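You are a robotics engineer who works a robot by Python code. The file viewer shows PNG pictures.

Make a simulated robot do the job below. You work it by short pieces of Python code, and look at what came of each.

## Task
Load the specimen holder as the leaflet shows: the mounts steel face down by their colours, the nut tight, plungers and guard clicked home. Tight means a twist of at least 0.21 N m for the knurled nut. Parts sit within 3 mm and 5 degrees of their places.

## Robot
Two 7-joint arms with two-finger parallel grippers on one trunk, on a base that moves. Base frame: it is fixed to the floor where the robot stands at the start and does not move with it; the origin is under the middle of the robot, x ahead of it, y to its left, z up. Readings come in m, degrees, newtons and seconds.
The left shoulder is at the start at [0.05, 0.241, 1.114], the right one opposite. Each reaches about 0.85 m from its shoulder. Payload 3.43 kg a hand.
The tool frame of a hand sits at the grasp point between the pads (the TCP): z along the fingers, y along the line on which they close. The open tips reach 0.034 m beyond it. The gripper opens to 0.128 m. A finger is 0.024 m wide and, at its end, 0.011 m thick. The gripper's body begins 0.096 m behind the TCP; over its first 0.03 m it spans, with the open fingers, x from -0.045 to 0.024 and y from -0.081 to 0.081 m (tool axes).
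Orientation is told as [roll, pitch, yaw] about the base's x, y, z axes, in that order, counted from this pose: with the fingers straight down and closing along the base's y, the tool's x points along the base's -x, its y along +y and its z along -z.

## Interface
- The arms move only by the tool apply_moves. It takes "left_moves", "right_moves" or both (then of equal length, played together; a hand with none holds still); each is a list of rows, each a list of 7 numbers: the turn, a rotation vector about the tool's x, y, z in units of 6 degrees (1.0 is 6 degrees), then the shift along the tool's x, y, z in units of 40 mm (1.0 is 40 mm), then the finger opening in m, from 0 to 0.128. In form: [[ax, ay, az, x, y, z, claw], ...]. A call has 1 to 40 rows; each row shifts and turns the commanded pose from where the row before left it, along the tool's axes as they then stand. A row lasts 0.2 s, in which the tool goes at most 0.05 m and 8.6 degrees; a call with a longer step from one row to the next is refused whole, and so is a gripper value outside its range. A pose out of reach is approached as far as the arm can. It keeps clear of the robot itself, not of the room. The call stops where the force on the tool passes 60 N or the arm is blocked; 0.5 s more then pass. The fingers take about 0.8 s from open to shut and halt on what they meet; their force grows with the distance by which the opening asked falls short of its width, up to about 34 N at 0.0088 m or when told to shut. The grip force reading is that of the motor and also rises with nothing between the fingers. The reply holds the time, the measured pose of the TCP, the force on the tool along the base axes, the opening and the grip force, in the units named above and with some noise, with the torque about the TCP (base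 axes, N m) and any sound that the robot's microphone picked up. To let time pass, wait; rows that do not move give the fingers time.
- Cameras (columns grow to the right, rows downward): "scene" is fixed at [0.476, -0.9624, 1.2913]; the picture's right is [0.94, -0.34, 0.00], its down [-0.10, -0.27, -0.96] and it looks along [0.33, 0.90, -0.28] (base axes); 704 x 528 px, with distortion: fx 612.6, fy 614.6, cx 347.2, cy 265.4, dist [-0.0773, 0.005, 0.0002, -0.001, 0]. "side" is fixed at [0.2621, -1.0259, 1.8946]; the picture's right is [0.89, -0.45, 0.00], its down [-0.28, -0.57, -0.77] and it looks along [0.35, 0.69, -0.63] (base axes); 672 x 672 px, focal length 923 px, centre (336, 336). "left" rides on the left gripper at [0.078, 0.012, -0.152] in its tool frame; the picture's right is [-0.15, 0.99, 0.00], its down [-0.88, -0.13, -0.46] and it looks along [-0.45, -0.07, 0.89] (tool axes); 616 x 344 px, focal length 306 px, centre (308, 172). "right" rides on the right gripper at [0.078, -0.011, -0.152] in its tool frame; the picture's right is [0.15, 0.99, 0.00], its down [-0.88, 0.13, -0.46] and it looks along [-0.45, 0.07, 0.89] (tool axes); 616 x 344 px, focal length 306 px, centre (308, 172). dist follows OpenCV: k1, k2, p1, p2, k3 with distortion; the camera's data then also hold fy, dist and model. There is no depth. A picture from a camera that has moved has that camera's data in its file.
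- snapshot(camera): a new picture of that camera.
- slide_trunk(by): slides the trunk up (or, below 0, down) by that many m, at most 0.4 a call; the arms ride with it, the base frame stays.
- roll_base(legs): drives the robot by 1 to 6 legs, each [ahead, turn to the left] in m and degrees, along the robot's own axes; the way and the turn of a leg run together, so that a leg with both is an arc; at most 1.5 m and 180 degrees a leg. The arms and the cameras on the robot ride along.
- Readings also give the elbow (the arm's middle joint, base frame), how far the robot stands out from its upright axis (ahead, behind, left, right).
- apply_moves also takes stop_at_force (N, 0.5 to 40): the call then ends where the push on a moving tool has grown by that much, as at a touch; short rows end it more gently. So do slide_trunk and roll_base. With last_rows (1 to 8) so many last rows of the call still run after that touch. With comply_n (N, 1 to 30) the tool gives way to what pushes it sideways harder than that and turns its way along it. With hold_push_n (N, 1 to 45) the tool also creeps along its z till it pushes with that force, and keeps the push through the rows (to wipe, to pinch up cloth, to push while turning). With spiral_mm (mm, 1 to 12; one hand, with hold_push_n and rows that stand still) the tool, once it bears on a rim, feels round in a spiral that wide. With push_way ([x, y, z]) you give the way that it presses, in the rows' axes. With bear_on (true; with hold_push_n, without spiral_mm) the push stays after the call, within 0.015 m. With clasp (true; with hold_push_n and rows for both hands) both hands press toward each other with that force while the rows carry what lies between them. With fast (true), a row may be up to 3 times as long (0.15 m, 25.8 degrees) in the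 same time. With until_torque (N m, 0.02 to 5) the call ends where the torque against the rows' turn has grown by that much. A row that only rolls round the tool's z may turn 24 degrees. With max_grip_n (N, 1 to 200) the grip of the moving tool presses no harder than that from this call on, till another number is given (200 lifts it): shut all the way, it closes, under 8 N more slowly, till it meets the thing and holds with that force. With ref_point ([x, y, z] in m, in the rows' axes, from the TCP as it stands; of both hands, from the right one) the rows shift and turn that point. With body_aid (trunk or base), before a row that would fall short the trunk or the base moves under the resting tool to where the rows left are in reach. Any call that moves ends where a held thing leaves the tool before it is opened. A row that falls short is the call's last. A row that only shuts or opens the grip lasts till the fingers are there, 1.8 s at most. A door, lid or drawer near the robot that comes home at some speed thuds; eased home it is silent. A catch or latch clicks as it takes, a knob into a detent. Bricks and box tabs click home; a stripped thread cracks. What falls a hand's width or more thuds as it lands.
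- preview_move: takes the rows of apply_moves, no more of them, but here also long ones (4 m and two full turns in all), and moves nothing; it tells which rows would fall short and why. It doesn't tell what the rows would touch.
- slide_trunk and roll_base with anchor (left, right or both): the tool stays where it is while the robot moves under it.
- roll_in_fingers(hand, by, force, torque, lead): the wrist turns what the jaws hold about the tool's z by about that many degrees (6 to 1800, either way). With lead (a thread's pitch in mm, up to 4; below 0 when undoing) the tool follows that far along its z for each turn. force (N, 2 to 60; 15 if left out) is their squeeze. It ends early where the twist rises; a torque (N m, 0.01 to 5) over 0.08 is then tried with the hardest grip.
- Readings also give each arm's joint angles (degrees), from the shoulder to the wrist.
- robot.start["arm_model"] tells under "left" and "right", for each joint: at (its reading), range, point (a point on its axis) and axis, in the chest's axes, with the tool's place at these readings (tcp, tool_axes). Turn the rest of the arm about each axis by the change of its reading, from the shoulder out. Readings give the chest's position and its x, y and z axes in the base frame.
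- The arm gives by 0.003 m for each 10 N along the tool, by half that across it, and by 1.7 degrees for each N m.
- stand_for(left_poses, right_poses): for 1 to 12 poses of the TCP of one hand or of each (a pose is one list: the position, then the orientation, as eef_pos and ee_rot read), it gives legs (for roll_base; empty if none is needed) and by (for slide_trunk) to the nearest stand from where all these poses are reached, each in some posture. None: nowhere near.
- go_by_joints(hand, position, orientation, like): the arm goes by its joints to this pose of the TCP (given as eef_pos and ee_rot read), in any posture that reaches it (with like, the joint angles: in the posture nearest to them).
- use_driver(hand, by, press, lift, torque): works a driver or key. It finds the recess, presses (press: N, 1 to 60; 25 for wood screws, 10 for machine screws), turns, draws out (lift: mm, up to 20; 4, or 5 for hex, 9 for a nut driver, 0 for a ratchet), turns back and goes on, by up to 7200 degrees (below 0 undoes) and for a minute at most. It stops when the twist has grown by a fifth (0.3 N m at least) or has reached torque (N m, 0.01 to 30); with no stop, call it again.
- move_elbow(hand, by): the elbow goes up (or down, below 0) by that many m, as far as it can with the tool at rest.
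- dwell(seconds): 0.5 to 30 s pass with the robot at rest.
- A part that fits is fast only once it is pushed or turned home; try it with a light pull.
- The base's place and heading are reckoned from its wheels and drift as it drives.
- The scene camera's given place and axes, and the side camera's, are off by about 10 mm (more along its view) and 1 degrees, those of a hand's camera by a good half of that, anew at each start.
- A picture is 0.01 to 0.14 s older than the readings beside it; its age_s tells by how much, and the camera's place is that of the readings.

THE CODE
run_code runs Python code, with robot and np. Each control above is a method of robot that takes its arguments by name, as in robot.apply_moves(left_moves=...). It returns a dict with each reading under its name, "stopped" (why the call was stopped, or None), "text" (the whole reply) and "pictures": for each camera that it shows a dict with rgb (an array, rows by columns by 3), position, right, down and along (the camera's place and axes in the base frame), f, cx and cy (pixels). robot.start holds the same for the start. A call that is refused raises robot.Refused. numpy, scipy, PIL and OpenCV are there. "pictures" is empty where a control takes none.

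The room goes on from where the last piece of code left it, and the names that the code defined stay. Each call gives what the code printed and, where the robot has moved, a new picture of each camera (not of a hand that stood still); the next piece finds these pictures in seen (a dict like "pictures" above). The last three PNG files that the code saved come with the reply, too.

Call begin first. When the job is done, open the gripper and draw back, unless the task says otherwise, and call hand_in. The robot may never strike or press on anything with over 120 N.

Request:
begin()

```text
The code runs in /workdir/runs/start0.
clock: 0.0
left_eef_pos: [0.3102, 0.2073, 1.2865]
left_ee_rot: [-0.1, 0.0, 0.1]
left_contact_force: [-0.5, 0.2, 0.1]
left_moment: [0.03, 0.02, -0.01]
left_grip_width: 0.1278
left_gripper_force: 0.0
left_joint angles: [167.4, 31.6, -121.7, 82.5, -30.1, 115.2, -134.0]
left_elbow: [0.1224, 0.3899, 1.3794]
right_eef_pos: [0.2994, -0.0565, 1.2047]
right_ee_rot: [0.1, 0.0, 0.0]
right_contact_force: [-0.3, -0.3, 0.4]
right_moment: [0.02, 0.0, 0.02]
right_grip_width: 0.128
right_gripper_force: 0.0
right_joint angles: [127.1, 19.0, -70.0, 93.0, -49.0, 115.2, -89.8]
right_elbow: [0.2831, -0.3231, 1.3031]
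trunk travel left (down, up): [-0.286, 0.115]
robot x, y, heading: [0.0007, 0.0021, -0.1]
stands out: [0.359, 0.28, 0.464, 0.39]
chest position: [-0.001, 0.0, 1.1154]
chest axes: [[1.0, 0.0, 0.0], [0.0, 1.0, 0.0], [0.0, 0.0, 1.0]]
at 0 s; pictures: scene, right, left, side
```

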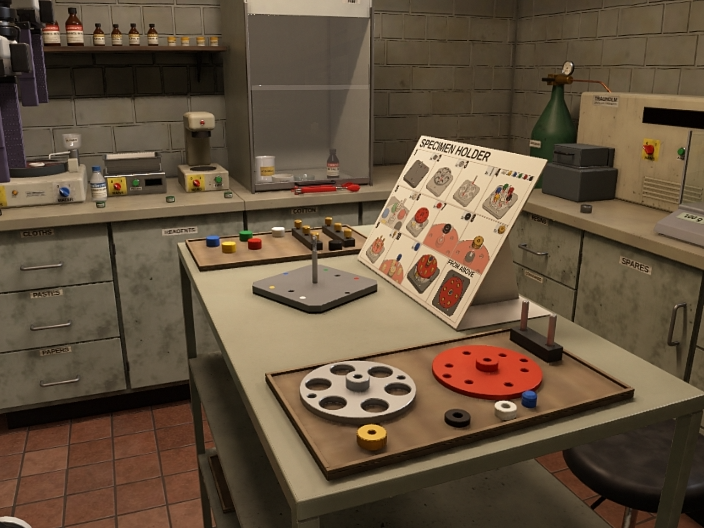

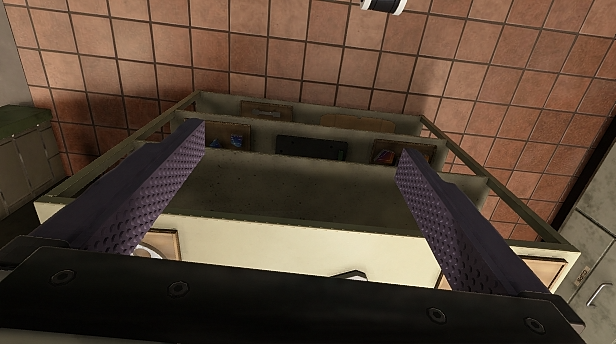

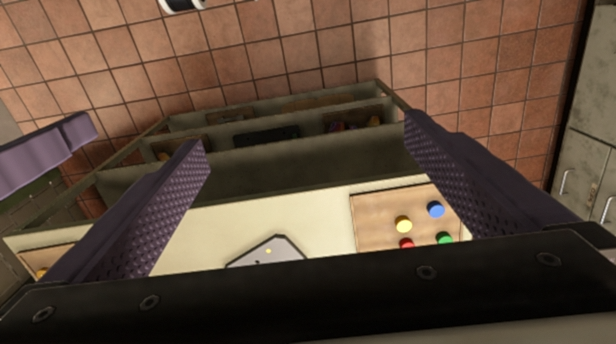

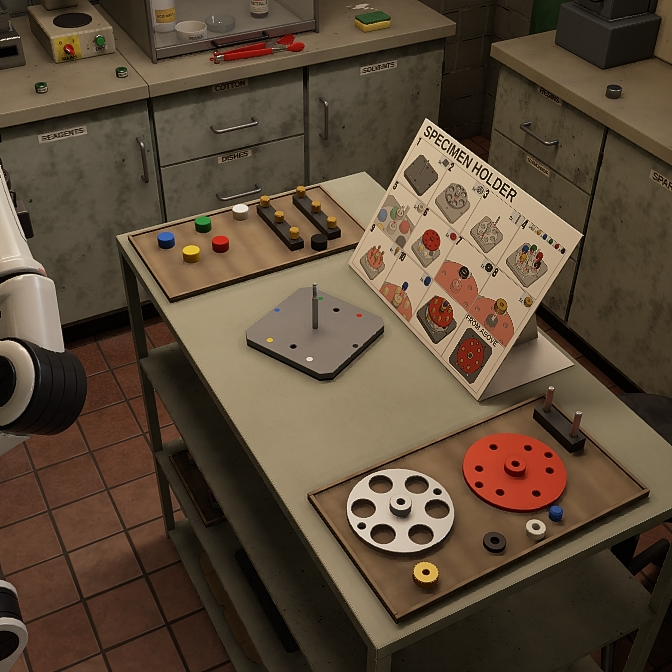

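```python
import numpy as np, cv2, os, time
from PIL import Image
print(robot.start.keys())
for k,v in robot.start['pictures'].items():
    print(k,{a:(b if a!='rgb' else b.shape) for a,b in v.items()})
print(robot.start['arm_model'])
def crop(img,x0,y0,x1,y1,s,name):
    im=Image.fromarray(img[y0:y1,x0:x1]).resize((int((x1-x0)*s),int((y1-y0)*s)),Image.LANCZOS)
    im.save(name)
P=robot.start['pictures']
crop(P['side']['rgb'],340,110,600,410,4,'a.png')
crop(P['scene']['rgb'],350,125,560,335,5,'b.png')
crop(P['side']['rgb'],120,170,400,390,4,'c.png')
print(os.listdir('.'))
```

```text
dict_keys(['stopped', 'text', 'clock', 'left_eef_pos', 'left_ee_rot', 'left_contact_force', 'left_moment', 'left_grip_width', 'left_gripper_force', 'left_joint angles', 'left_elbow', 'right_eef_pos', 'right_ee_rot', 'right_contact_force', 'right_moment', 'right_grip_width', 'right_gripper_force', 'right_joint angles', 'right_elbow', 'trunk travel left (down, up)', 'robot x, y, heading', 'stands out', 'chest position', 'chest axes', 'pictures', 'arm_model'])
scene {'position': array([ 0.476 , -0.9624,  1.2913]), 'right': array([ 0.9396, -0.3422,  0.    ]), 'down': array([-0.0971, -0.2667, -0.9589]), 'along': array([ 0.3281,  0.901 , -0.2838]), 'f': 612.6, 'cx': 347.2, 'cy': 265.4, 'fy': 614.6, 'dist': array([-0.0773,  0.005 ,  0.0002, -0.001 ,  0.    ]), 'model': 'radial', 'age_s': 0.059, 'rgb': (528, 704, 3)}
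right {'position': array([ 0.2216, -0.0688,  1.3578]), 'right': array([-0.1467,  0.9891,  0.0011]), 'down': array([0.8808, 0.1302, 0.4552]), 'along': array([ 0.4502,  0.0677, -0.8903]), 'f': 306.3, 'cx': 308.0, 'cy': 172.0, 'age_s': 0.023, 'rgb': (344, 616, 3)}
left {'position': array([0.2326, 0.2177, 1.4376]), 'right': array([ 0.1453,  0.9894, -0.001 ]), 'down': array([ 0.8798, -0.1288,  0.4575]), 'along': array([ 0.4525, -0.0674, -0.8892]), 'f': 306.3, 'cx': 308.0, 'cy': 172.0, 'age_s': 0.046, 'rgb': (344, 616, 3)}
side {'position': array([ 0.2621, -1.0259,  1.8946]), 'right': array([ 0.8939, -0.4482,  0.    ]), 'down': array([-0.2834, -0.5653, -0.7747]), 'along': array([ 0.3472,  0.6925, -0.6323]), 'f': 923.2, 'cx': 336.0, 'cy': 336.0, 'age_s': 0.086, 'rgb': (672, 672, 3)}
{'left': {'at': [167.44, 31.63, -121.75, 82.5, -30.11, 115.16, -134.02], 'range': [[-66.0, 170.0], [-23.0, 147.0], [-147.0, 147.0], [2.0, 144.0], [-164.0, 164.0], [-115.0, 115.0], [-172.0, 172.0]], 'point': [[0.05, 0.1768, 0.0], [0.05, 0.2412, 0.0], [0.0672, 0.2899, 0.0773], [0.1196, 0.3893, 0.264], [0.1821, 0.3392, 0.3206], [0.3105, 0.2067, 0.4077], [0.3106, 0.2066, 0.3527]], 'axis': [[0.0, -1.0, 0.0], [-0.9761, 0.0, 0.2174], [-0.1851, -0.5245, -0.8311], [0.77, 0.448, -0.4543], [-0.6295, 0.6493, -0.4267], [0.7182, 0.6958, -0.0007], [-0.0007, 0.0017, 1.0]], 'slides': [False, False, False, False, False, False, False], 'tcp': [0.3107, 0.2063, 0.1717], 'tool_axes': [[-1.0, -0.0013, -0.0007], [-0.0013, 1.0, -0.0017], [0.0007, -0.0017, -1.0]]}, 'right': {'at': [127.07, 18.98, -70.01, 93.05, -49.02, 115.16, -89.85], 'range': [[-66.0, 170.0], [-23.0, 147.0], [-147.0, 147.0], [2.0, 144.0], [-164.0, 164.0], [-115.0, 115.0], [-172.0, 172.0]], 'point': [[0.05, -0.1767, 0.0], [0.05, -0.2411, 0.0], [0.1202, -0.2714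, 0.053], [0.2847, -0.3242, 0.1858], [0.2995, -0.2429, 0.2386], [0.299, -0.0583, 0.3255], [0.2991, -0.0583, 0.2705]], 'axis': [[0.0, -1.0, 0.0], [0.6028, 0.0, -0.7979], [0.7545, -0.3252, 0.57], [-0.6552, -0.3233, 0.6828], [-0.0024, 0.9047, 0.4261], [-1.0, -0.0026, -0.0003], [0.0003, 0.001, -1.0]], 'slides': [False, False, False, False, False, False, False], 'tcp': [0.2991, -0.0581, 0.0895], 'tool_axes': [[-1.0, 0.0001, -0.0003], [0.0001, 1.0, 0.001], [0.0003, 0.001, -1.0]]}}
['now.json', '.link', '.new', 'a.png', '.mark', 'c.png', '.shown', 'printed.txt', 'pics', 'b.png']
at 0 s; pictures: a.png, b.png, c.png
```

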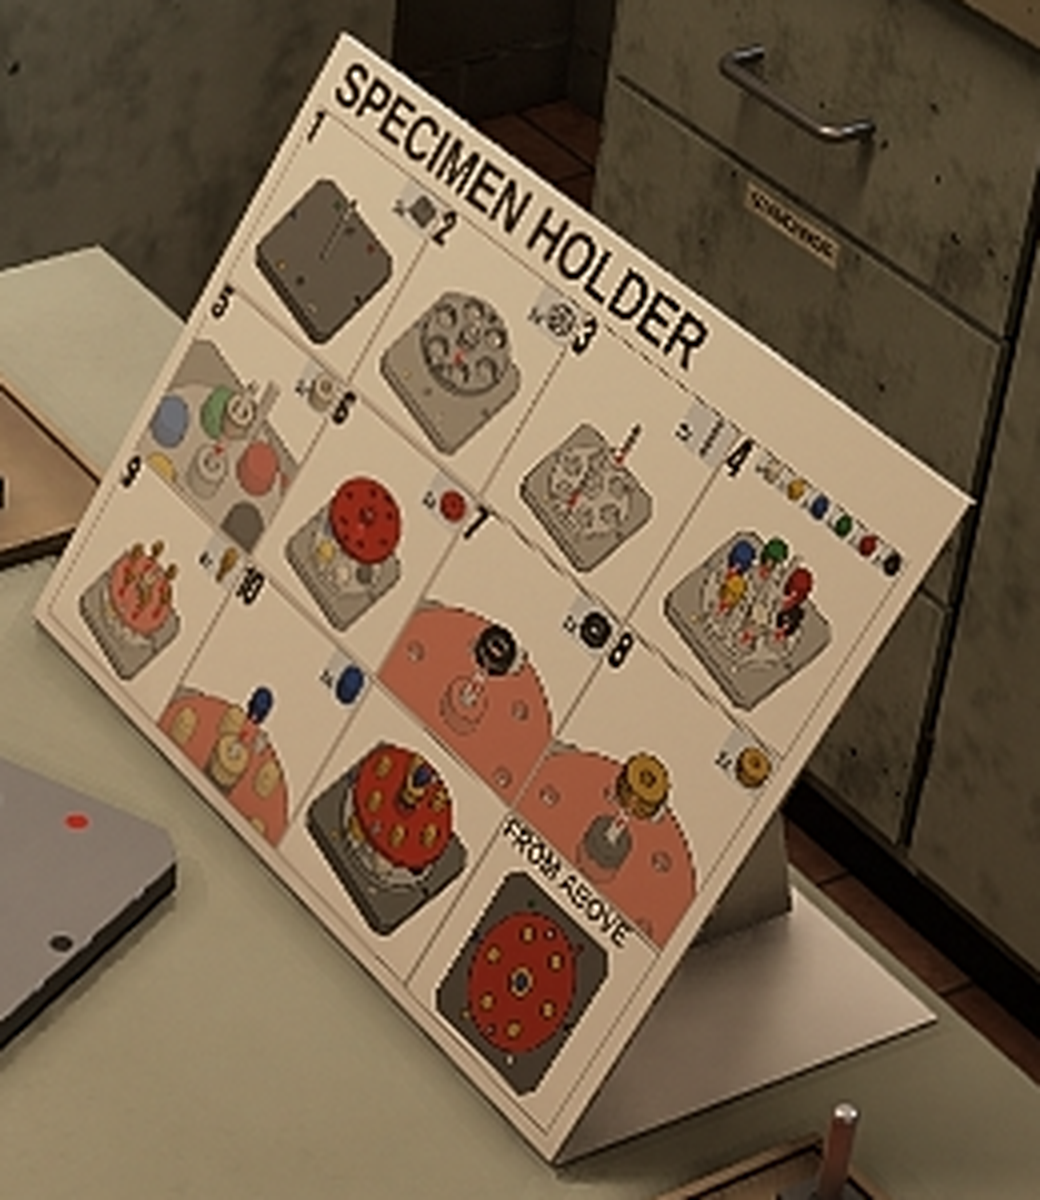

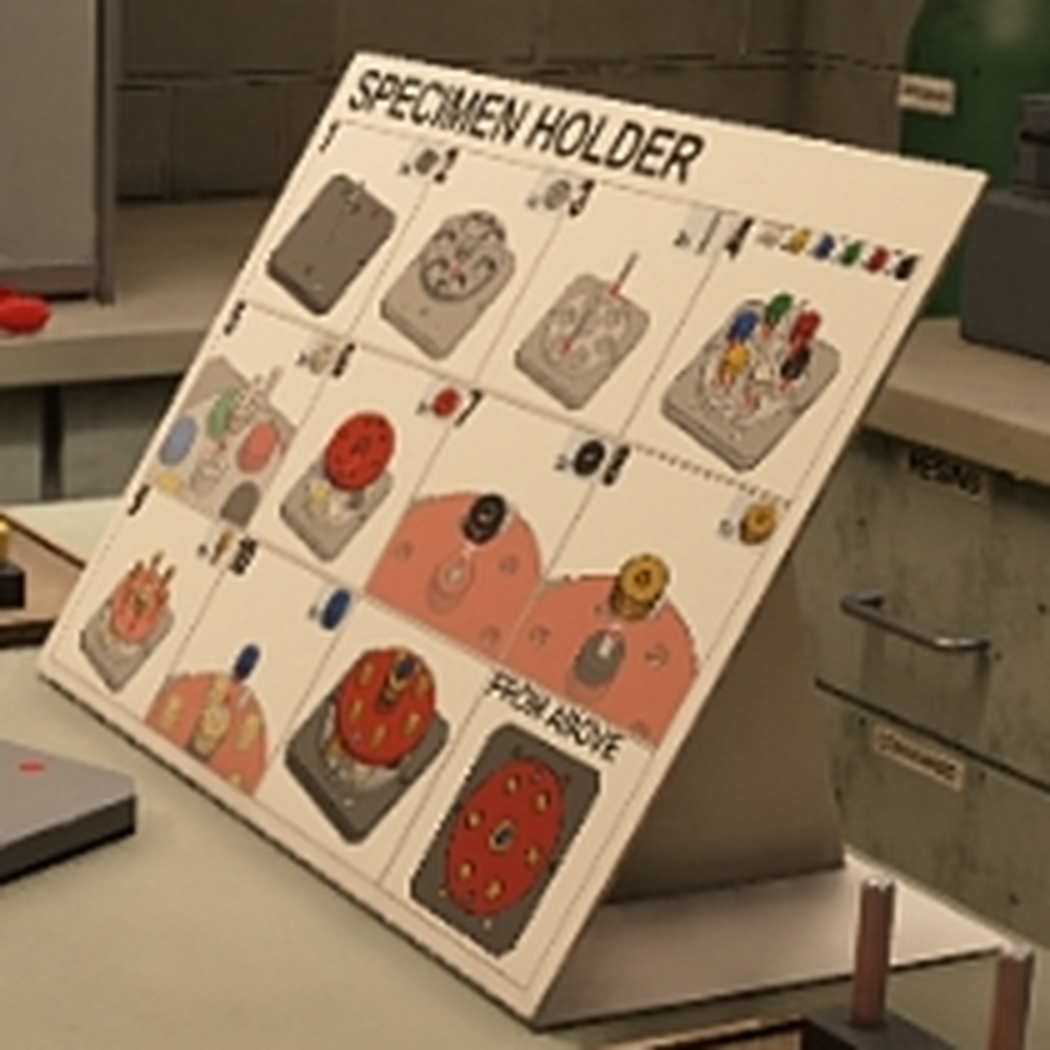

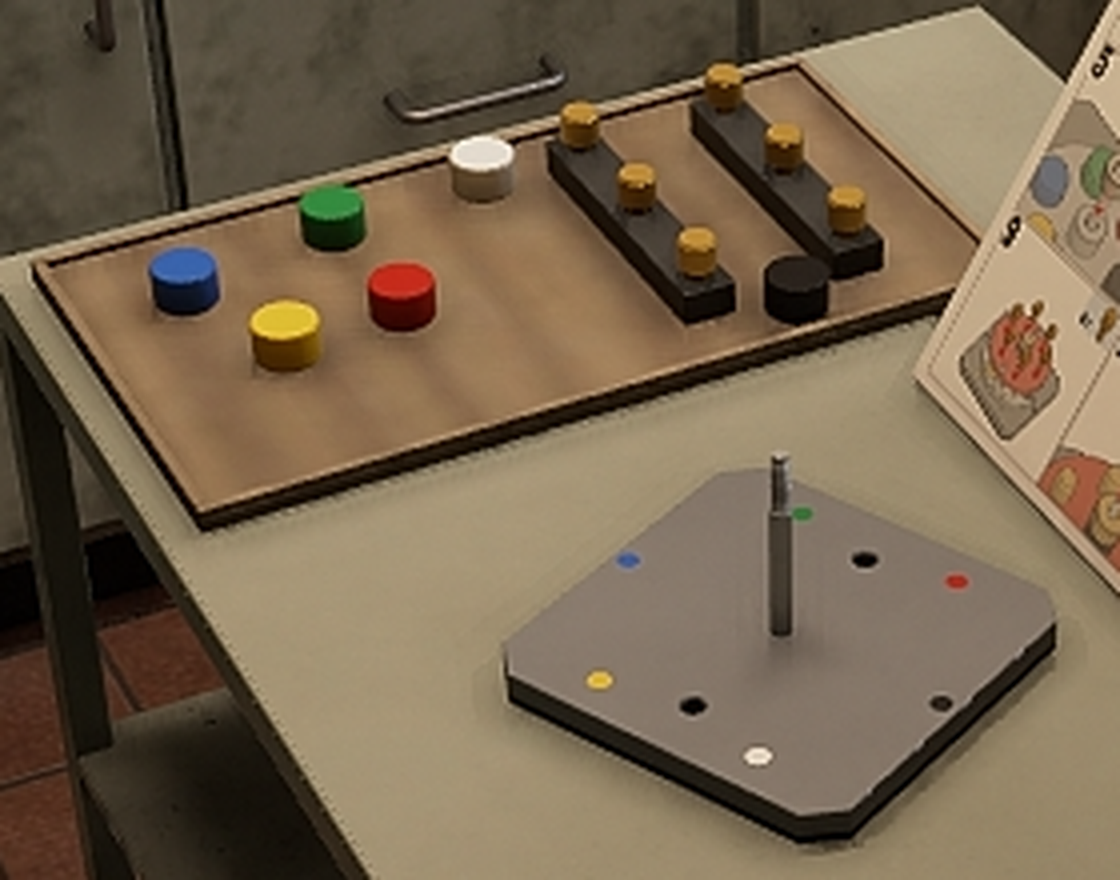

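```python
from scipy.spatial.transform import Rotation as Rot
np.set_printoptions(precision=4,suppress=True,linewidth=150)
def ray(c,u,v):
    fy=c.get('fy',c['f'])
    if 'dist' in c and c['dist'] is not None:
        K=np.array([[c['f'],0,c['cx']],[0,fy,c['cy']],[0,0,1]])
        x,y=cv2.undistortPoints(np.array([[[u,v]]],float),K,np.array(c['dist'],float))[0,0]
    else:
        x,y=(u-c['cx'])/c['f'],(v-c['cy'])/fy
    d=x*np.array(c['right'])+y*np.array(c['down'])+np.array(c['along'])
    return np.array(c['position']),d/np.linalg.norm(d)
def proj(c,p):
    p=np.atleast_2d(p)-np.array(c['position'])
    X=np.stack([p@c['right'],p@c['down'],p@c['along']],1)
    x=X[:,0]/X[:,2];y=X[:,1]/X[:,2]
    if 'dist' in c and c['dist'] is not None:
        k1,k2,p1,p2,k3=c['dist'];r2=x*x+y*y;k=1+k1*r2+k2*r2*r2+k3*r2**3
        x,y=x*k+2*p1*x*y+p2*(r2+2*x*x),y*k+p1*(r2+2*y*y)+2*p2*x*y
    return np.stack([c['f']*x+c['cx'],c.get('fy',c['f'])*y+c['cy']],1)
def tri(obs):
    A=np.zeros((3,3));b=np.zeros(3);R=[]
    for c,u,v in obs:
        o,d=ray(c,u,v);M=np.eye(3)-np.outer(d,d);A+=M;b+=M@o;R.append((o,M))
    p=np.linalg.solve(A,b)
    return p,[round(float(np.linalg.norm(M@(p-o))),4) for o,M in R]
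def onz(c,u,v,z):
    o,d=ray(c,u,v);return o+d*(z-o[2])/d[2]
S=P['scene'];D=P['side']
pts={'post top':((315,235),(315,284)),'post base':((315,281),(315,328)),'blue':((213,238),(166,236)),'yellow':((229,244),(191,250)),'white':((278,229),(240,209)),
'grey hub':((358,376),(400.5,501)),'red hub':((487,361),(515,463)),'nut':((372,431),(426,571)),'washer':((457,414),(494.5,540)),'spacer':((506,405),(536,526)),'guard':((529,394),(556,509)),
'pin1':((525.5,301),(551,388)),'pin2':((553,315),(579,413)),'leafTL':((421,136),(426,118)),'leafTR':((547,160),(583,235)),'leafBR':((456,330),(479,401)),'leafBL':((358,260),(349,265)),
'table near':((298,502),(378,651)),'table farL':((178,244),(116,236))}
for k,(a,b) in pts.items(): print(k,*tri([(S,*a),(D,*b)]))
crop(D['rgb'],300,370,660,630,3.5,'a.png')
crop(S['rgb'],260,290,640,490,3.5,'b.png')
crop(S['rgb'],170,200,390,320,5,'c.png')
```

```text
post top [0.7749 0.0516 1.0321] [0.0095, 0.0095]
post base [0.771  0.0452 0.9487] [0.0101, 0.0101]
blue [0.6408 0.416  0.9521] [0.0113, 0.0113]
yellow [0.6667 0.3512 0.9515] [0.0111, 0.0111]
white [0.7976 0.4344 0.9568] [0.0113, 0.0113]
grey hub [ 0.7072 -0.3441  0.9565] [0.0076, 0.0076]
red hub [ 0.8807 -0.3555  0.954 ] [0.0055, 0.0055]
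nut [ 0.6827 -0.4501  0.9484] [0.007, 0.007]
washer [ 0.7838 -0.4494  0.9485] [0.0057, 0.0057]
spacer [ 0.8411 -0.4577  0.9529] [0.0051, 0.0051]
guard [ 0.8802 -0.4469  0.9537] [0.0044, 0.0044]
pin1 [ 0.9799 -0.2927  1.0016] [0.0051, 0.0051]
pin2 [ 0.9817 -0.3523  1.0022] [0.0042, 0.0042]
leafTL [1.0591 0.2065 1.1867] [0.0064, 0.0064]
leafTR [ 1.0669 -0.2039  1.1841] [0.0037, 0.0037]
leafBR [ 0.9183 -0.2124  0.9353] [0.0055, 0.0055]
leafBL [0.9137 0.2002 0.9327] [0.0097, 0.0097]
table near [ 0.5861 -0.5064  0.9252] [0.0087, 0.0087]
table farL [0.5674 0.506  0.9221] [0.0123, 0.0123]
at 0 s; pictures: a.png, b.png, c.png
```

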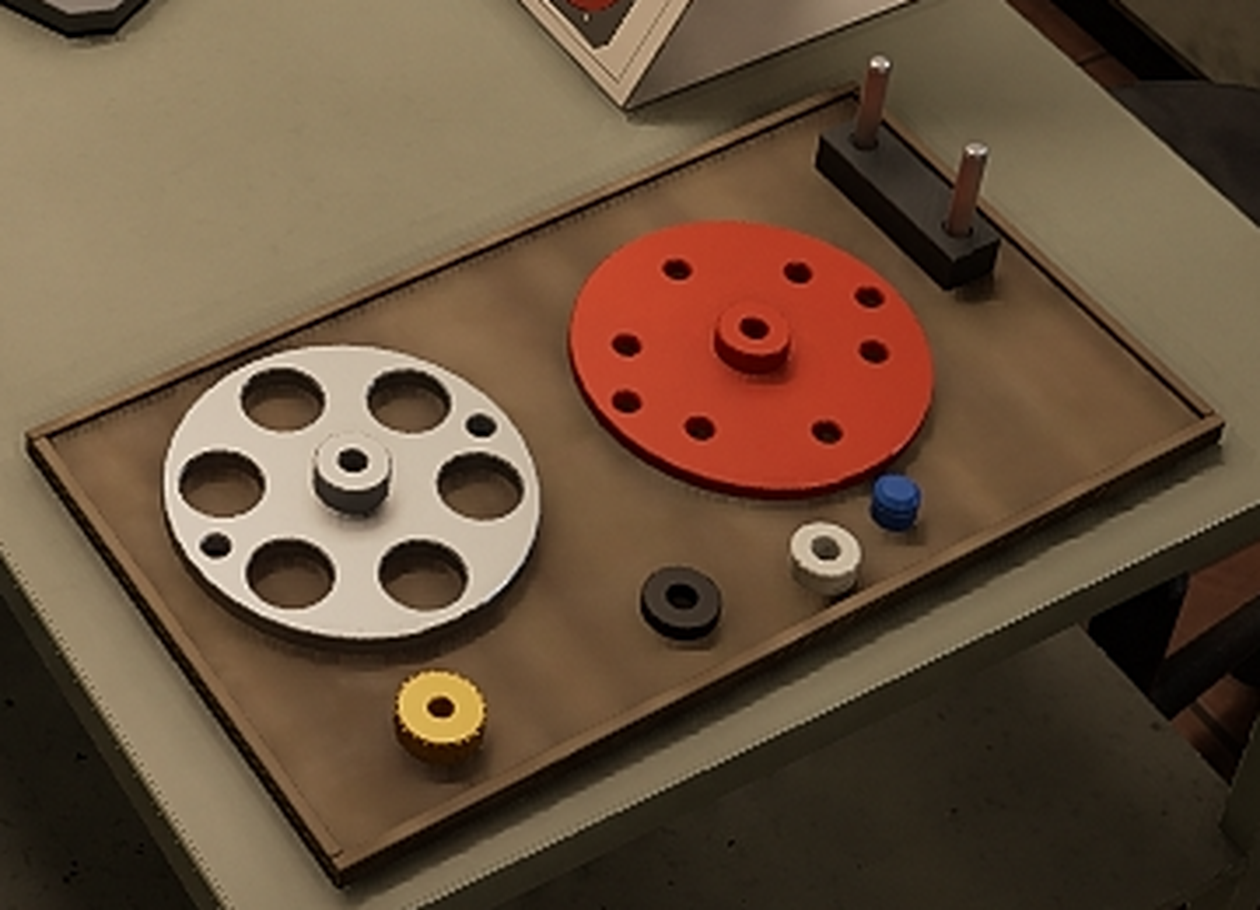

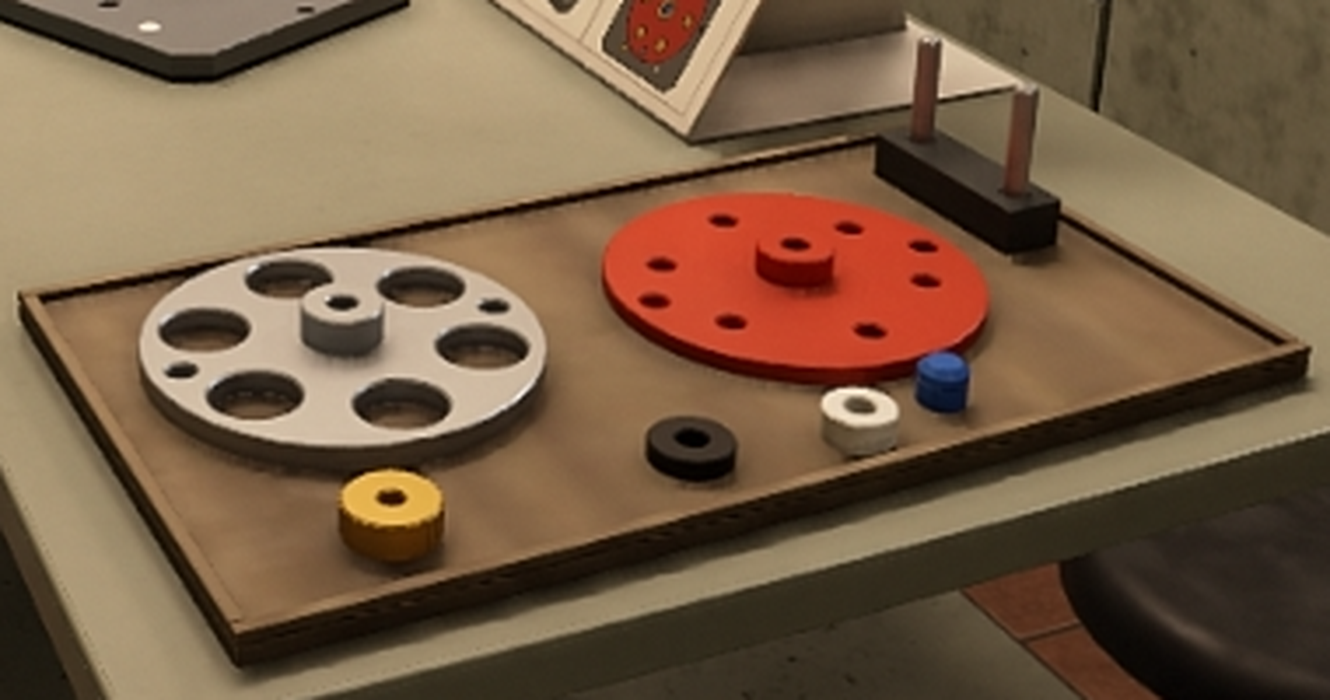

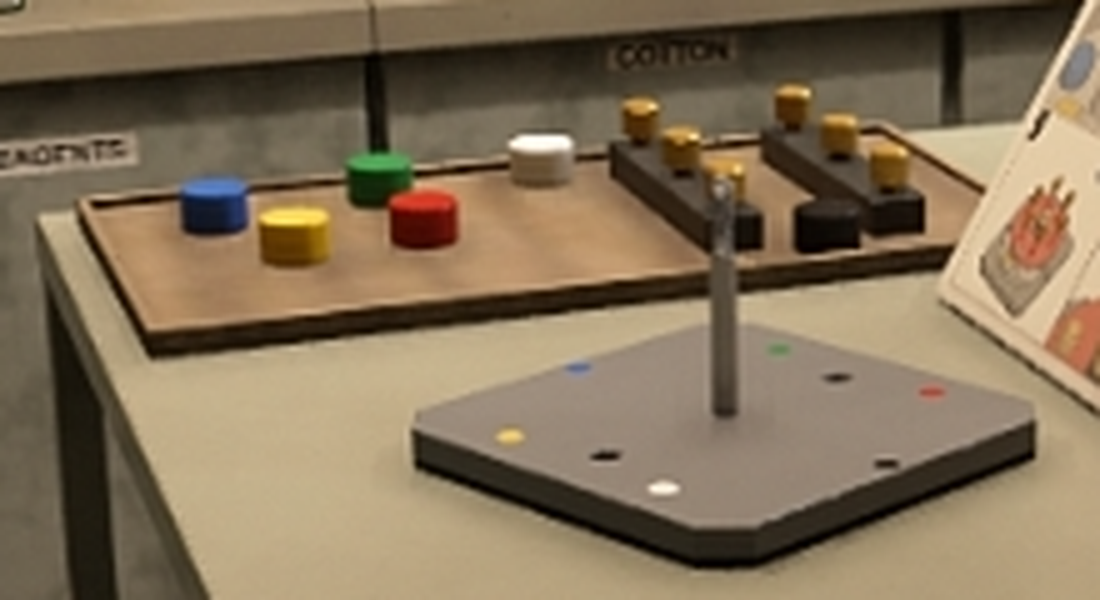

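```python
Rr=P['right'];Ll=P['left']
for z in (0.0,0.08,0.15):
    print(z,onz(Rr,385,12,z),onz(Ll,182,12,z))
print(tri([(Rr,384,8),(Ll,181,7)]))
print('table edge',[onz(Rr,u,v,0.925) for u,v in ((35,202),(300,222),(580,252))],[onz(Ll,u,v,0.925) for u,v in ((5,237),(420,172))])
R0=np.diag([-1.,1,-1])
def Rof(e): return Rot.from_euler('xyz',e,degrees=True).as_matrix()@R0
def Eof(R): return Rot.from_matrix(R@R0.T).as_euler('xyz',degrees=True)
AM=robot.start['arm_model']
def fk(h,q,all=False):
    m=AM[h];R=np.eye(3);t=np.zeros(3);pts=[];ax=[]
    for i in range(7):
        a=np.array(m['axis'][i]);a=a/np.linalg.norm(a);p=np.array(m['point'][i])
        pts.append(R@p+t);ax.append(R@a)
        Ri=Rot.from_rotvec(a*np.radians(q[i]-m['at'][i])).as_matrix()
        t=R@(p-Ri@p)+t;R=R@Ri
    T=R@np.array(m['tcp'])+t;A=R@np.array(m['tool_axes']).T
    return (T,A,np.array(pts),np.array(ax)) if all else (T,A)
print(fk('left',AM['left']['at']))
print(robot.stand_for(right_poses=[[0.98,-0.35,1.0,0,0,0],[0.98,-0.29,1.08,0,0,0]]))
print(robot.stand_for(right_poses=[[0.88,-0.45,0.97,0,0,0],[0.77,0.05,1.08,0,0,0],[0.77,0.05,0.97,0,0,0]]))
print(robot.stand_for(left_poses=[[0.93,0.45,0.98,0,0,0],[0.77,0.05,1.08,0,0,0],[0.77,0.05,0.97,0,0,0]]))
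crop(Rr['rgb'],0,0,616,344,2,'a.png')
crop(D['rgb'],0,100,260,672,2,'b.png')
```

```text
0.0 [0.1653 0.2302 0.    ] [ 0.1474 -0.3013  0.    ]
0.08 [0.1686 0.2126 0.08  ] [ 0.1521 -0.2724  0.08  ]
0.15 [0.1715 0.1972 0.15  ] [ 0.1563 -0.2471  0.15  ]
(array([0.1967, 0.0276, 0.9091]), [0.0021, 0.0021])
table edge [array([ 0.5627, -0.4783,  0.925 ]), array([ 0.5387, -0.0353,  0.925 ]), array([0.5306, 0.4818, 0.925 ])] [array([ 0.5536, -0.4778,  0.925 ]), array([0.524 , 0.3873, 0.925 ])]
(array([0.3107, 0.2063, 0.1717]), array([[-1.    , -0.0013,  0.0007],
       [-0.0013,  1.    , -0.0017],
       [-0.0007, -0.0017, -1.    ]]))
{'stopped': None, 'text': 'legs: [[0.0, -45.0], [0.3182, 0.0], [0.0, 105.0]]\nby: 0.1', 'legs': [[0.0, -45.0], [0.3182, 0.0], [0.0, 105.0]], 'by': 0.1, 'pictures': {}}
{'stopped': None, 'text': 'legs: [[0.0, -33.7], [0.2704, 0.0], [0.0, 93.7]]\nby: 0.0', 'legs': [[0.0, -33.7], [0.2704, 0.0], [0.0, 93.7]], 'by': 0.0, 'pictures': {}}
{'stopped': None, 'text': 'legs: [[0.0, 45.0], [0.3182, 0.0], [0.0, -105.0]]\nby: 0.1', 'legs': [[0.0, 45.0], [0.3182, 0.0], [0.0, -105.0]], 'by': 0.1, 'pictures': {}}
at 0 s; pictures: scene, side, a.png, b.png
```

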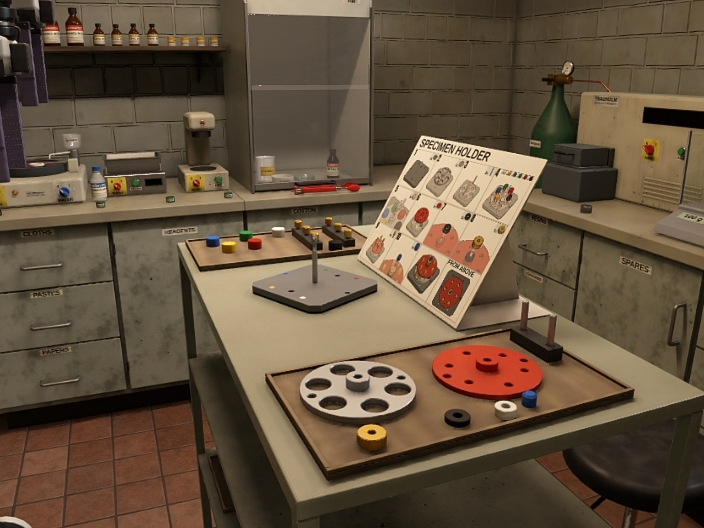

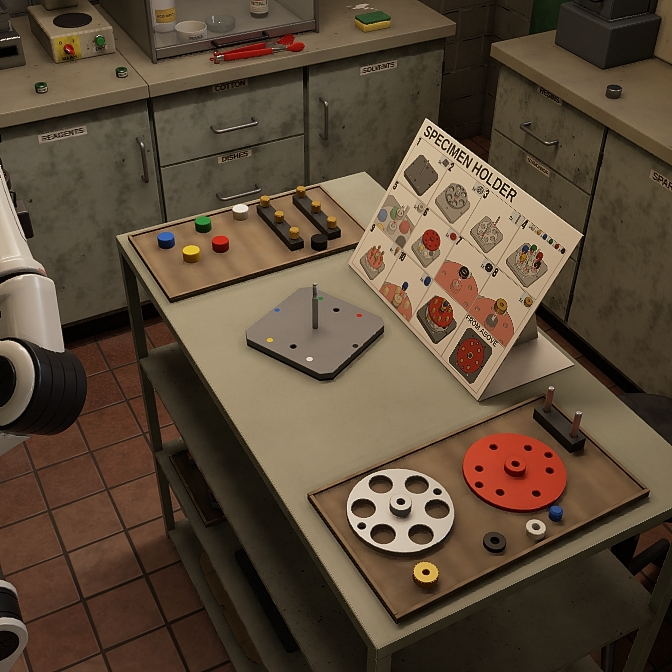

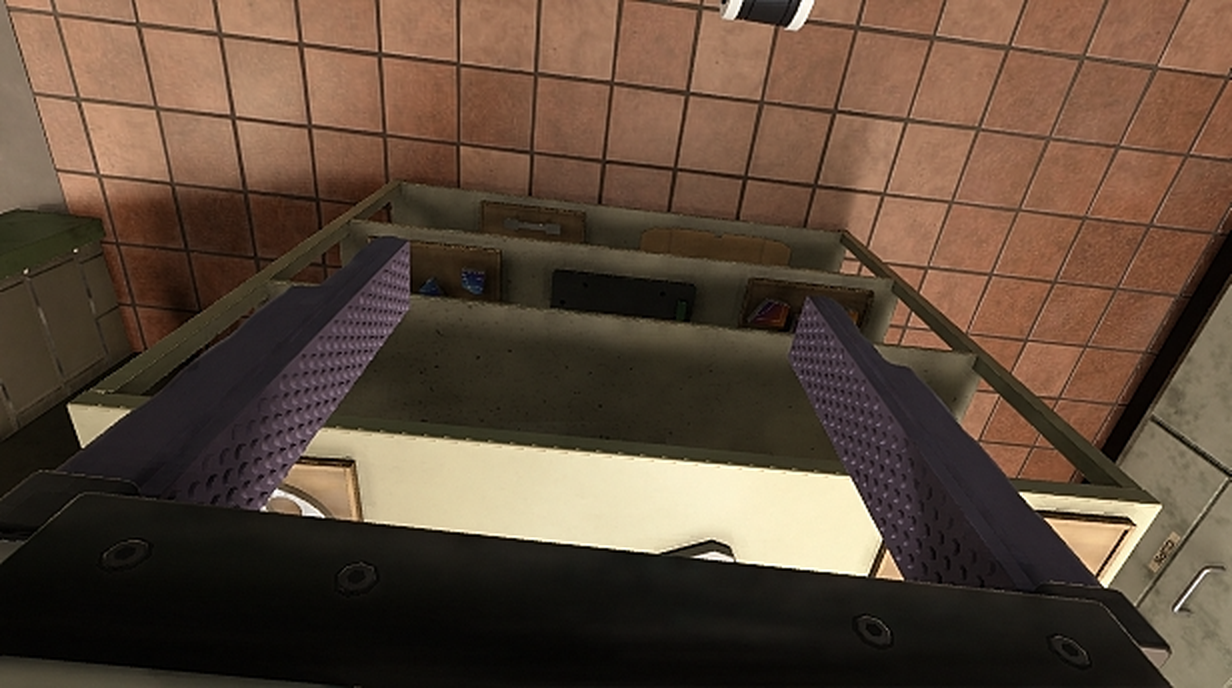

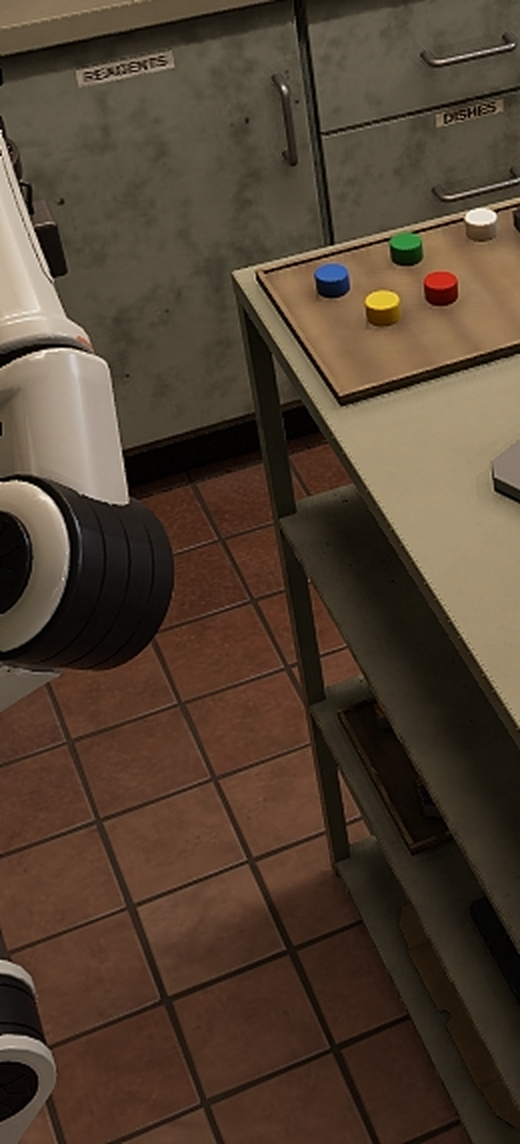

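```python
import pickle, json
ST=dict(robot.start)
LOG=[]
def upd(r):
    for k,v in r.items():
        if k not in('pictures',): ST[k]=v
    return r
def pose(h): return np.array(ST[h+'_eef_pos'],float),Rof(ST[h+'_ee_rot'])
GR={'left':0.128,'right':0.128}
def rows_between(p0,Ra,p1,Rb,g,step=0.03,astep=6.0,n=None):
    rv=Rot.from_matrix(Ra.T@Rb).as_rotvec();ang=np.degrees(np.linalg.norm(rv));d=np.array(p1)-p0
    if n is None: n=max(1,int(np.ceil(max(np.linalg.norm(d)/step,ang/astep))))
    rows=[];R=Ra.copy();dR=Rot.from_rotvec(rv/n).as_matrix()
    for i in range(n):
        rows.append(list(np.degrees(rv/n)/6)+list(R.T@(d/n)/0.04)+[g]);R=R@dR
    return [[float(x) for x in r] for r in rows]
def show(h,r=None):
    print(h,'t',ST['clock'],'pos',ST[h+'_eef_pos'],'rot',ST[h+'_ee_rot'],'F',ST[h+'_contact_force'],'M',ST[h+'_moment'],'w',ST[h+'_grip_width'],'gf',ST[h+'_gripper_force'],'q',ST[h+'_joint angles'],'stop',ST.get('stopped'))
def go(h,p=None,R=None,g=None,step=0.03,astep=6.0,hold=0,quiet=False,**kw):
    p0,Ra=pose(h)
    if p is None:p=p0
    if R is None:R=Ra
    R=np.array(R,float)
    if R.shape==(3,):R=Rof(R)
    if g is not None: GR[h]=g
    rows=rows_between(p0,Ra,np.array(p,float),R,GR[h],step,astep)+[[0,0,0,0,0,0,GR[h]]]*hold
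    assert len(rows)<=40,len(rows)
    r=upd(robot.apply_moves(**{h+'_moves':rows},**kw))
    if not quiet: show(h)
    return r
r=go('right',[0.33,-0.10,1.22],[0,30,0])
print(r['text']);print(r['pictures'].keys())
r=robot.snapshot(camera='right');print(r.keys());print(r['text'])
```

```text
right t 1.8 pos [0.328, -0.0986, 1.2168] rot [0.1, 27.9, 0.2] F [-0.2, 0.8, 0.6] M [-0.03, 0.04, -0.02] w 0.128 gf 0.0 q [158.8, 3.1, -146.4, 71.9, 1.3, 115.3, -145.9] stop None
clock: 1.8
left_eef_pos: [0.3102, 0.2075, 1.2863]
left_ee_rot: [-0.1, 0.0, 0.1]
left_contact_force: [0.0, -0.1, -0.3]
left_moment: [-0.02, -0.04, -0.01]
left_grip_width: 0.1278
left_gripper_force: 0.1
left_joint angles: [167.4, 31.7, -121.8, 82.6, -30.1, 115.1, -134.0]
left_elbow: [0.1224, 0.3899, 1.3794]
right_eef_pos: [0.328, -0.0986, 1.2168]
right_ee_rot: [0.1, 27.9, 0.2]
right_contact_force: [-0.2, 0.8, 0.6]
right_moment: [-0.03, 0.04, -0.02]
right_grip_width: 0.128
right_gripper_force: 0.0
right_joint angles: [158.8, 3.1, -146.4, 71.9, 1.3, 115.3, -145.9]
right_elbow: [0.1777, -0.2499, 1.3986]
right hand out of reach, approached as far as the arm can: row 6 (row 6: joint 3, 6 at its end (1 is at the shoulder); short by 0.005 m and 2.0 degrees)
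right joints allow a turn about the tool's z of: [310.0, -30.0]
trunk travel left (down, up): [-0.286, 0.115]
robot x, y, heading: [0.0007, 0.0021, -0.1]
stands out: [0.495, 0.28, 0.464, 0.313]
chest position: [-0.001, 0.0001, 1.1157]
chest axes: [[1.0, -0.0001, 0.0], [0.0001, 1.0, -0.0002], [0.0, 0.0002, 1.0]]
dict_keys([])
dict_keys(['stopped', 'text', 'taken', 'pictures'])
taken
at 2 s; pictures: scene, right, side
```

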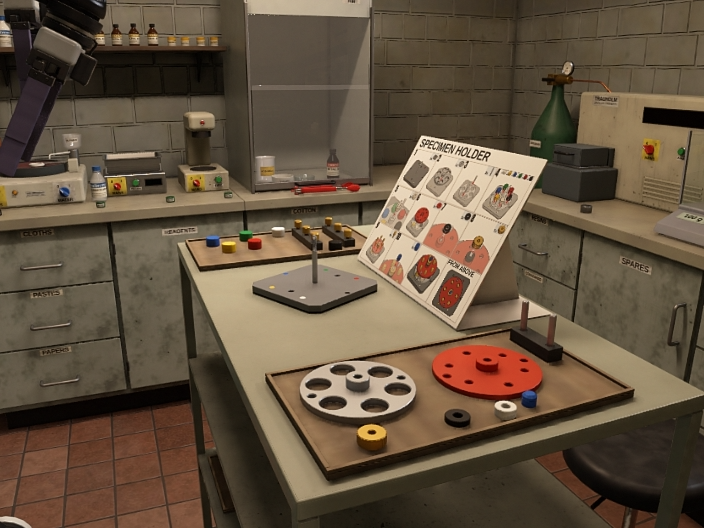

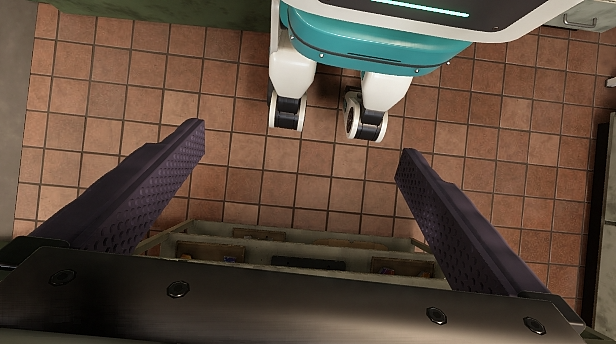

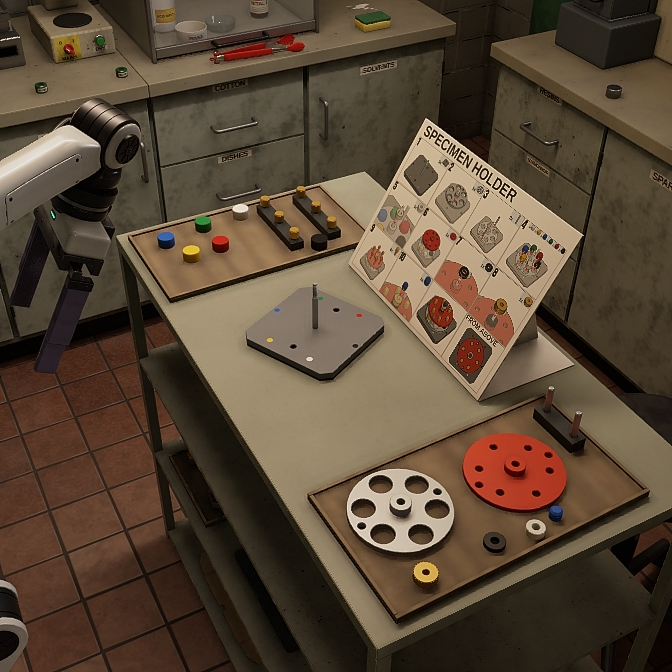

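```python
R1=r['pictures']['right']
print({k:v for k,v in R1.items() if k!='rgb'})
crop(R1['rgb'],200,0,500,280,4,'a.png')
print('left knee',tri([(R1,367,138),(Rr,384,12)]))
print('right knee',tri([(R1,286,128),(Ll,182,12)]))
print('right knee',tri([(R1,286,128),(D,20,610)]))
print('right knee',tri([(Ll,182,12),(D,20,610)]))
print('table leg bottom',tri([(R1,188,219),(Rr,199,91)]),onz(R1,188,219,0.1),onz(R1,412,238,0.1))
```

```text
{'position': array([ 0.3298, -0.1093,  1.3877]), 'right': array([-0.1318,  0.9889,  0.0689]), 'down': array([ 0.9911,  0.1328, -0.0102]), 'along': array([-0.0192,  0.0669, -0.9975]), 'f': 306.3, 'cx': 308.0, 'cy': 172.0, 'age_s': 0.027}
left knee (array([0.1838, 0.1242, 0.4547]), [0.0033, 0.0033])
right knee (array([ 0.1817, -0.1327,  0.4604]), [0.0073, 0.0073])
right knee (array([ 0.2181, -0.1226,  0.742 ]), [0.0135, 0.0135])
right knee (array([ 0.194 , -0.0603,  0.6673]), [0.007, 0.007])
table leg bottom (array([ 0.58  , -0.5041,  0.0066]), [0.0092, 0.0092]) [ 0.5614 -0.486   0.1   ] [0.5271 0.4595 0.1   ]
at 2 s; pictures: a.png
```

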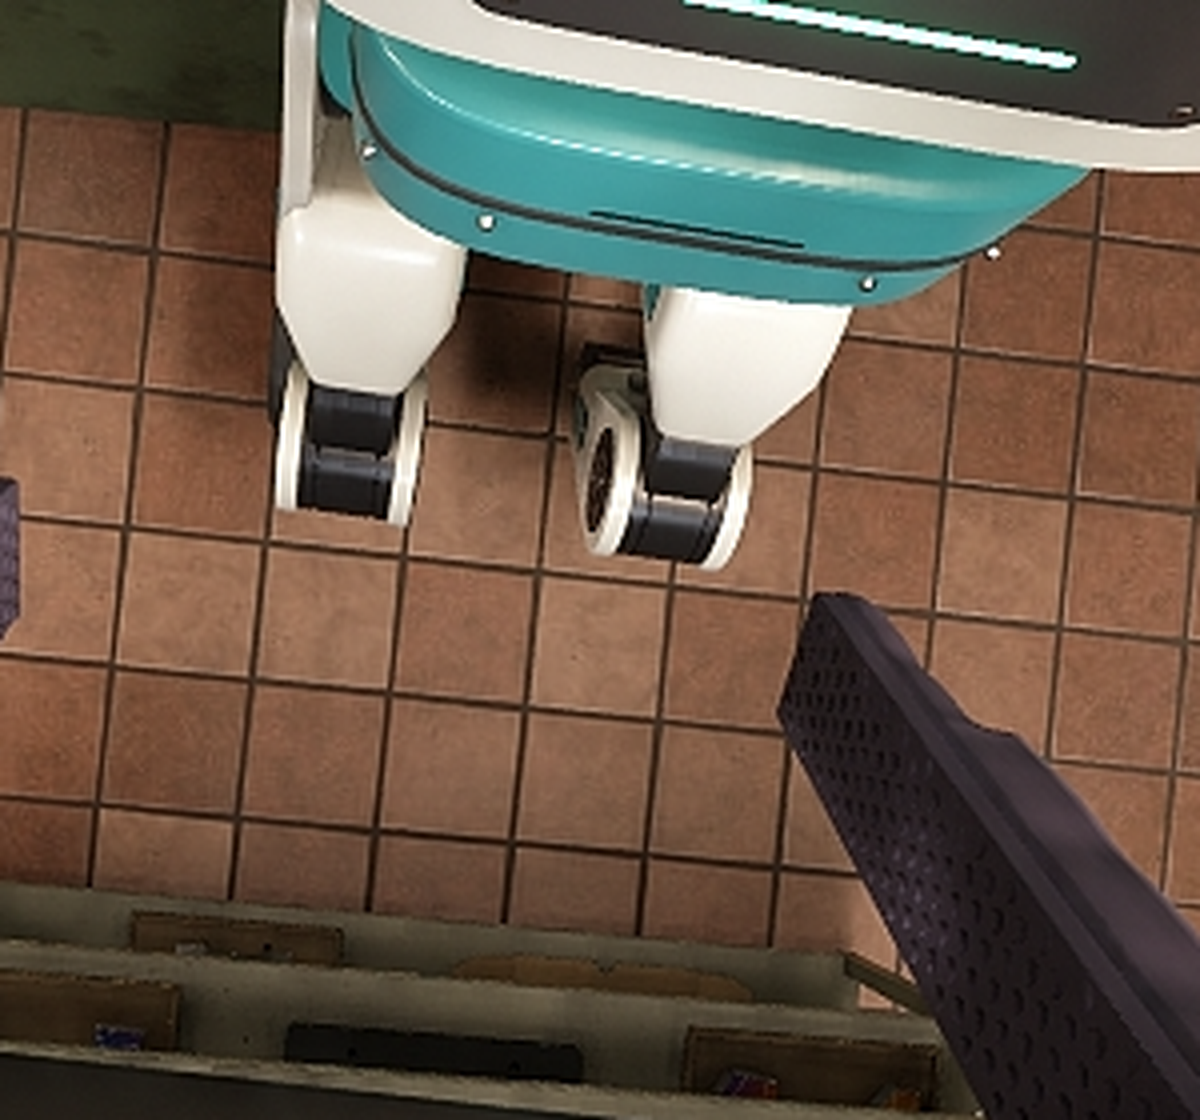

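```python
r=upd(robot.slide_trunk(by=0.11));print(r['text'])
R2=robot.snapshot(camera='right')['pictures']['right']
L2=robot.snapshot(camera='left')['pictures']['left']
crop(R2['rgb'],200,0,500,280,4,'a.png')
```

```text
clock: 3.7
left_eef_pos: [0.3104, 0.2067, 1.3954]
left_ee_rot: [-0.1, 0.0, 0.1]
left_contact_force: [0.1, -0.1, 0.1]
left_moment: [-0.02, 0.0, 0.01]
left_grip_width: 0.1278
left_gripper_force: 0.1
left_joint angles: [167.5, 31.5, -121.7, 82.3, -30.1, 115.3, -134.0]
left_elbow: [0.1186, 0.3896, 1.4883]
right_eef_pos: [0.3282, -0.0989, 1.3268]
right_ee_rot: [-0.1, 27.7, 0.0]
right_contact_force: [-0.2, -1.1, -0.1]
right_moment: [-0.02, 0.0, 0.01]
right_grip_width: 0.128
right_gripper_force: 0.1
right_joint angles: [159.0, 3.0, -146.5, 71.8, 1.2, 115.4, -145.9]
right_elbow: [0.1774, -0.2465, 1.5062]
trunk travel left (down, up): [-0.396, 0.005]
robot x, y, heading: [0.0007, 0.0021, -0.1]
stands out: [0.495, 0.28, 0.463, 0.313]
chest position: [-0.0004, -0.0002, 1.2229]
chest axes: [[1.0, 0.0, -0.0002], [0.0, 1.0, 0.0], [0.0002, 0.0, 1.0]]
at 4 s; pictures: scene, right, left, side, a.png
```

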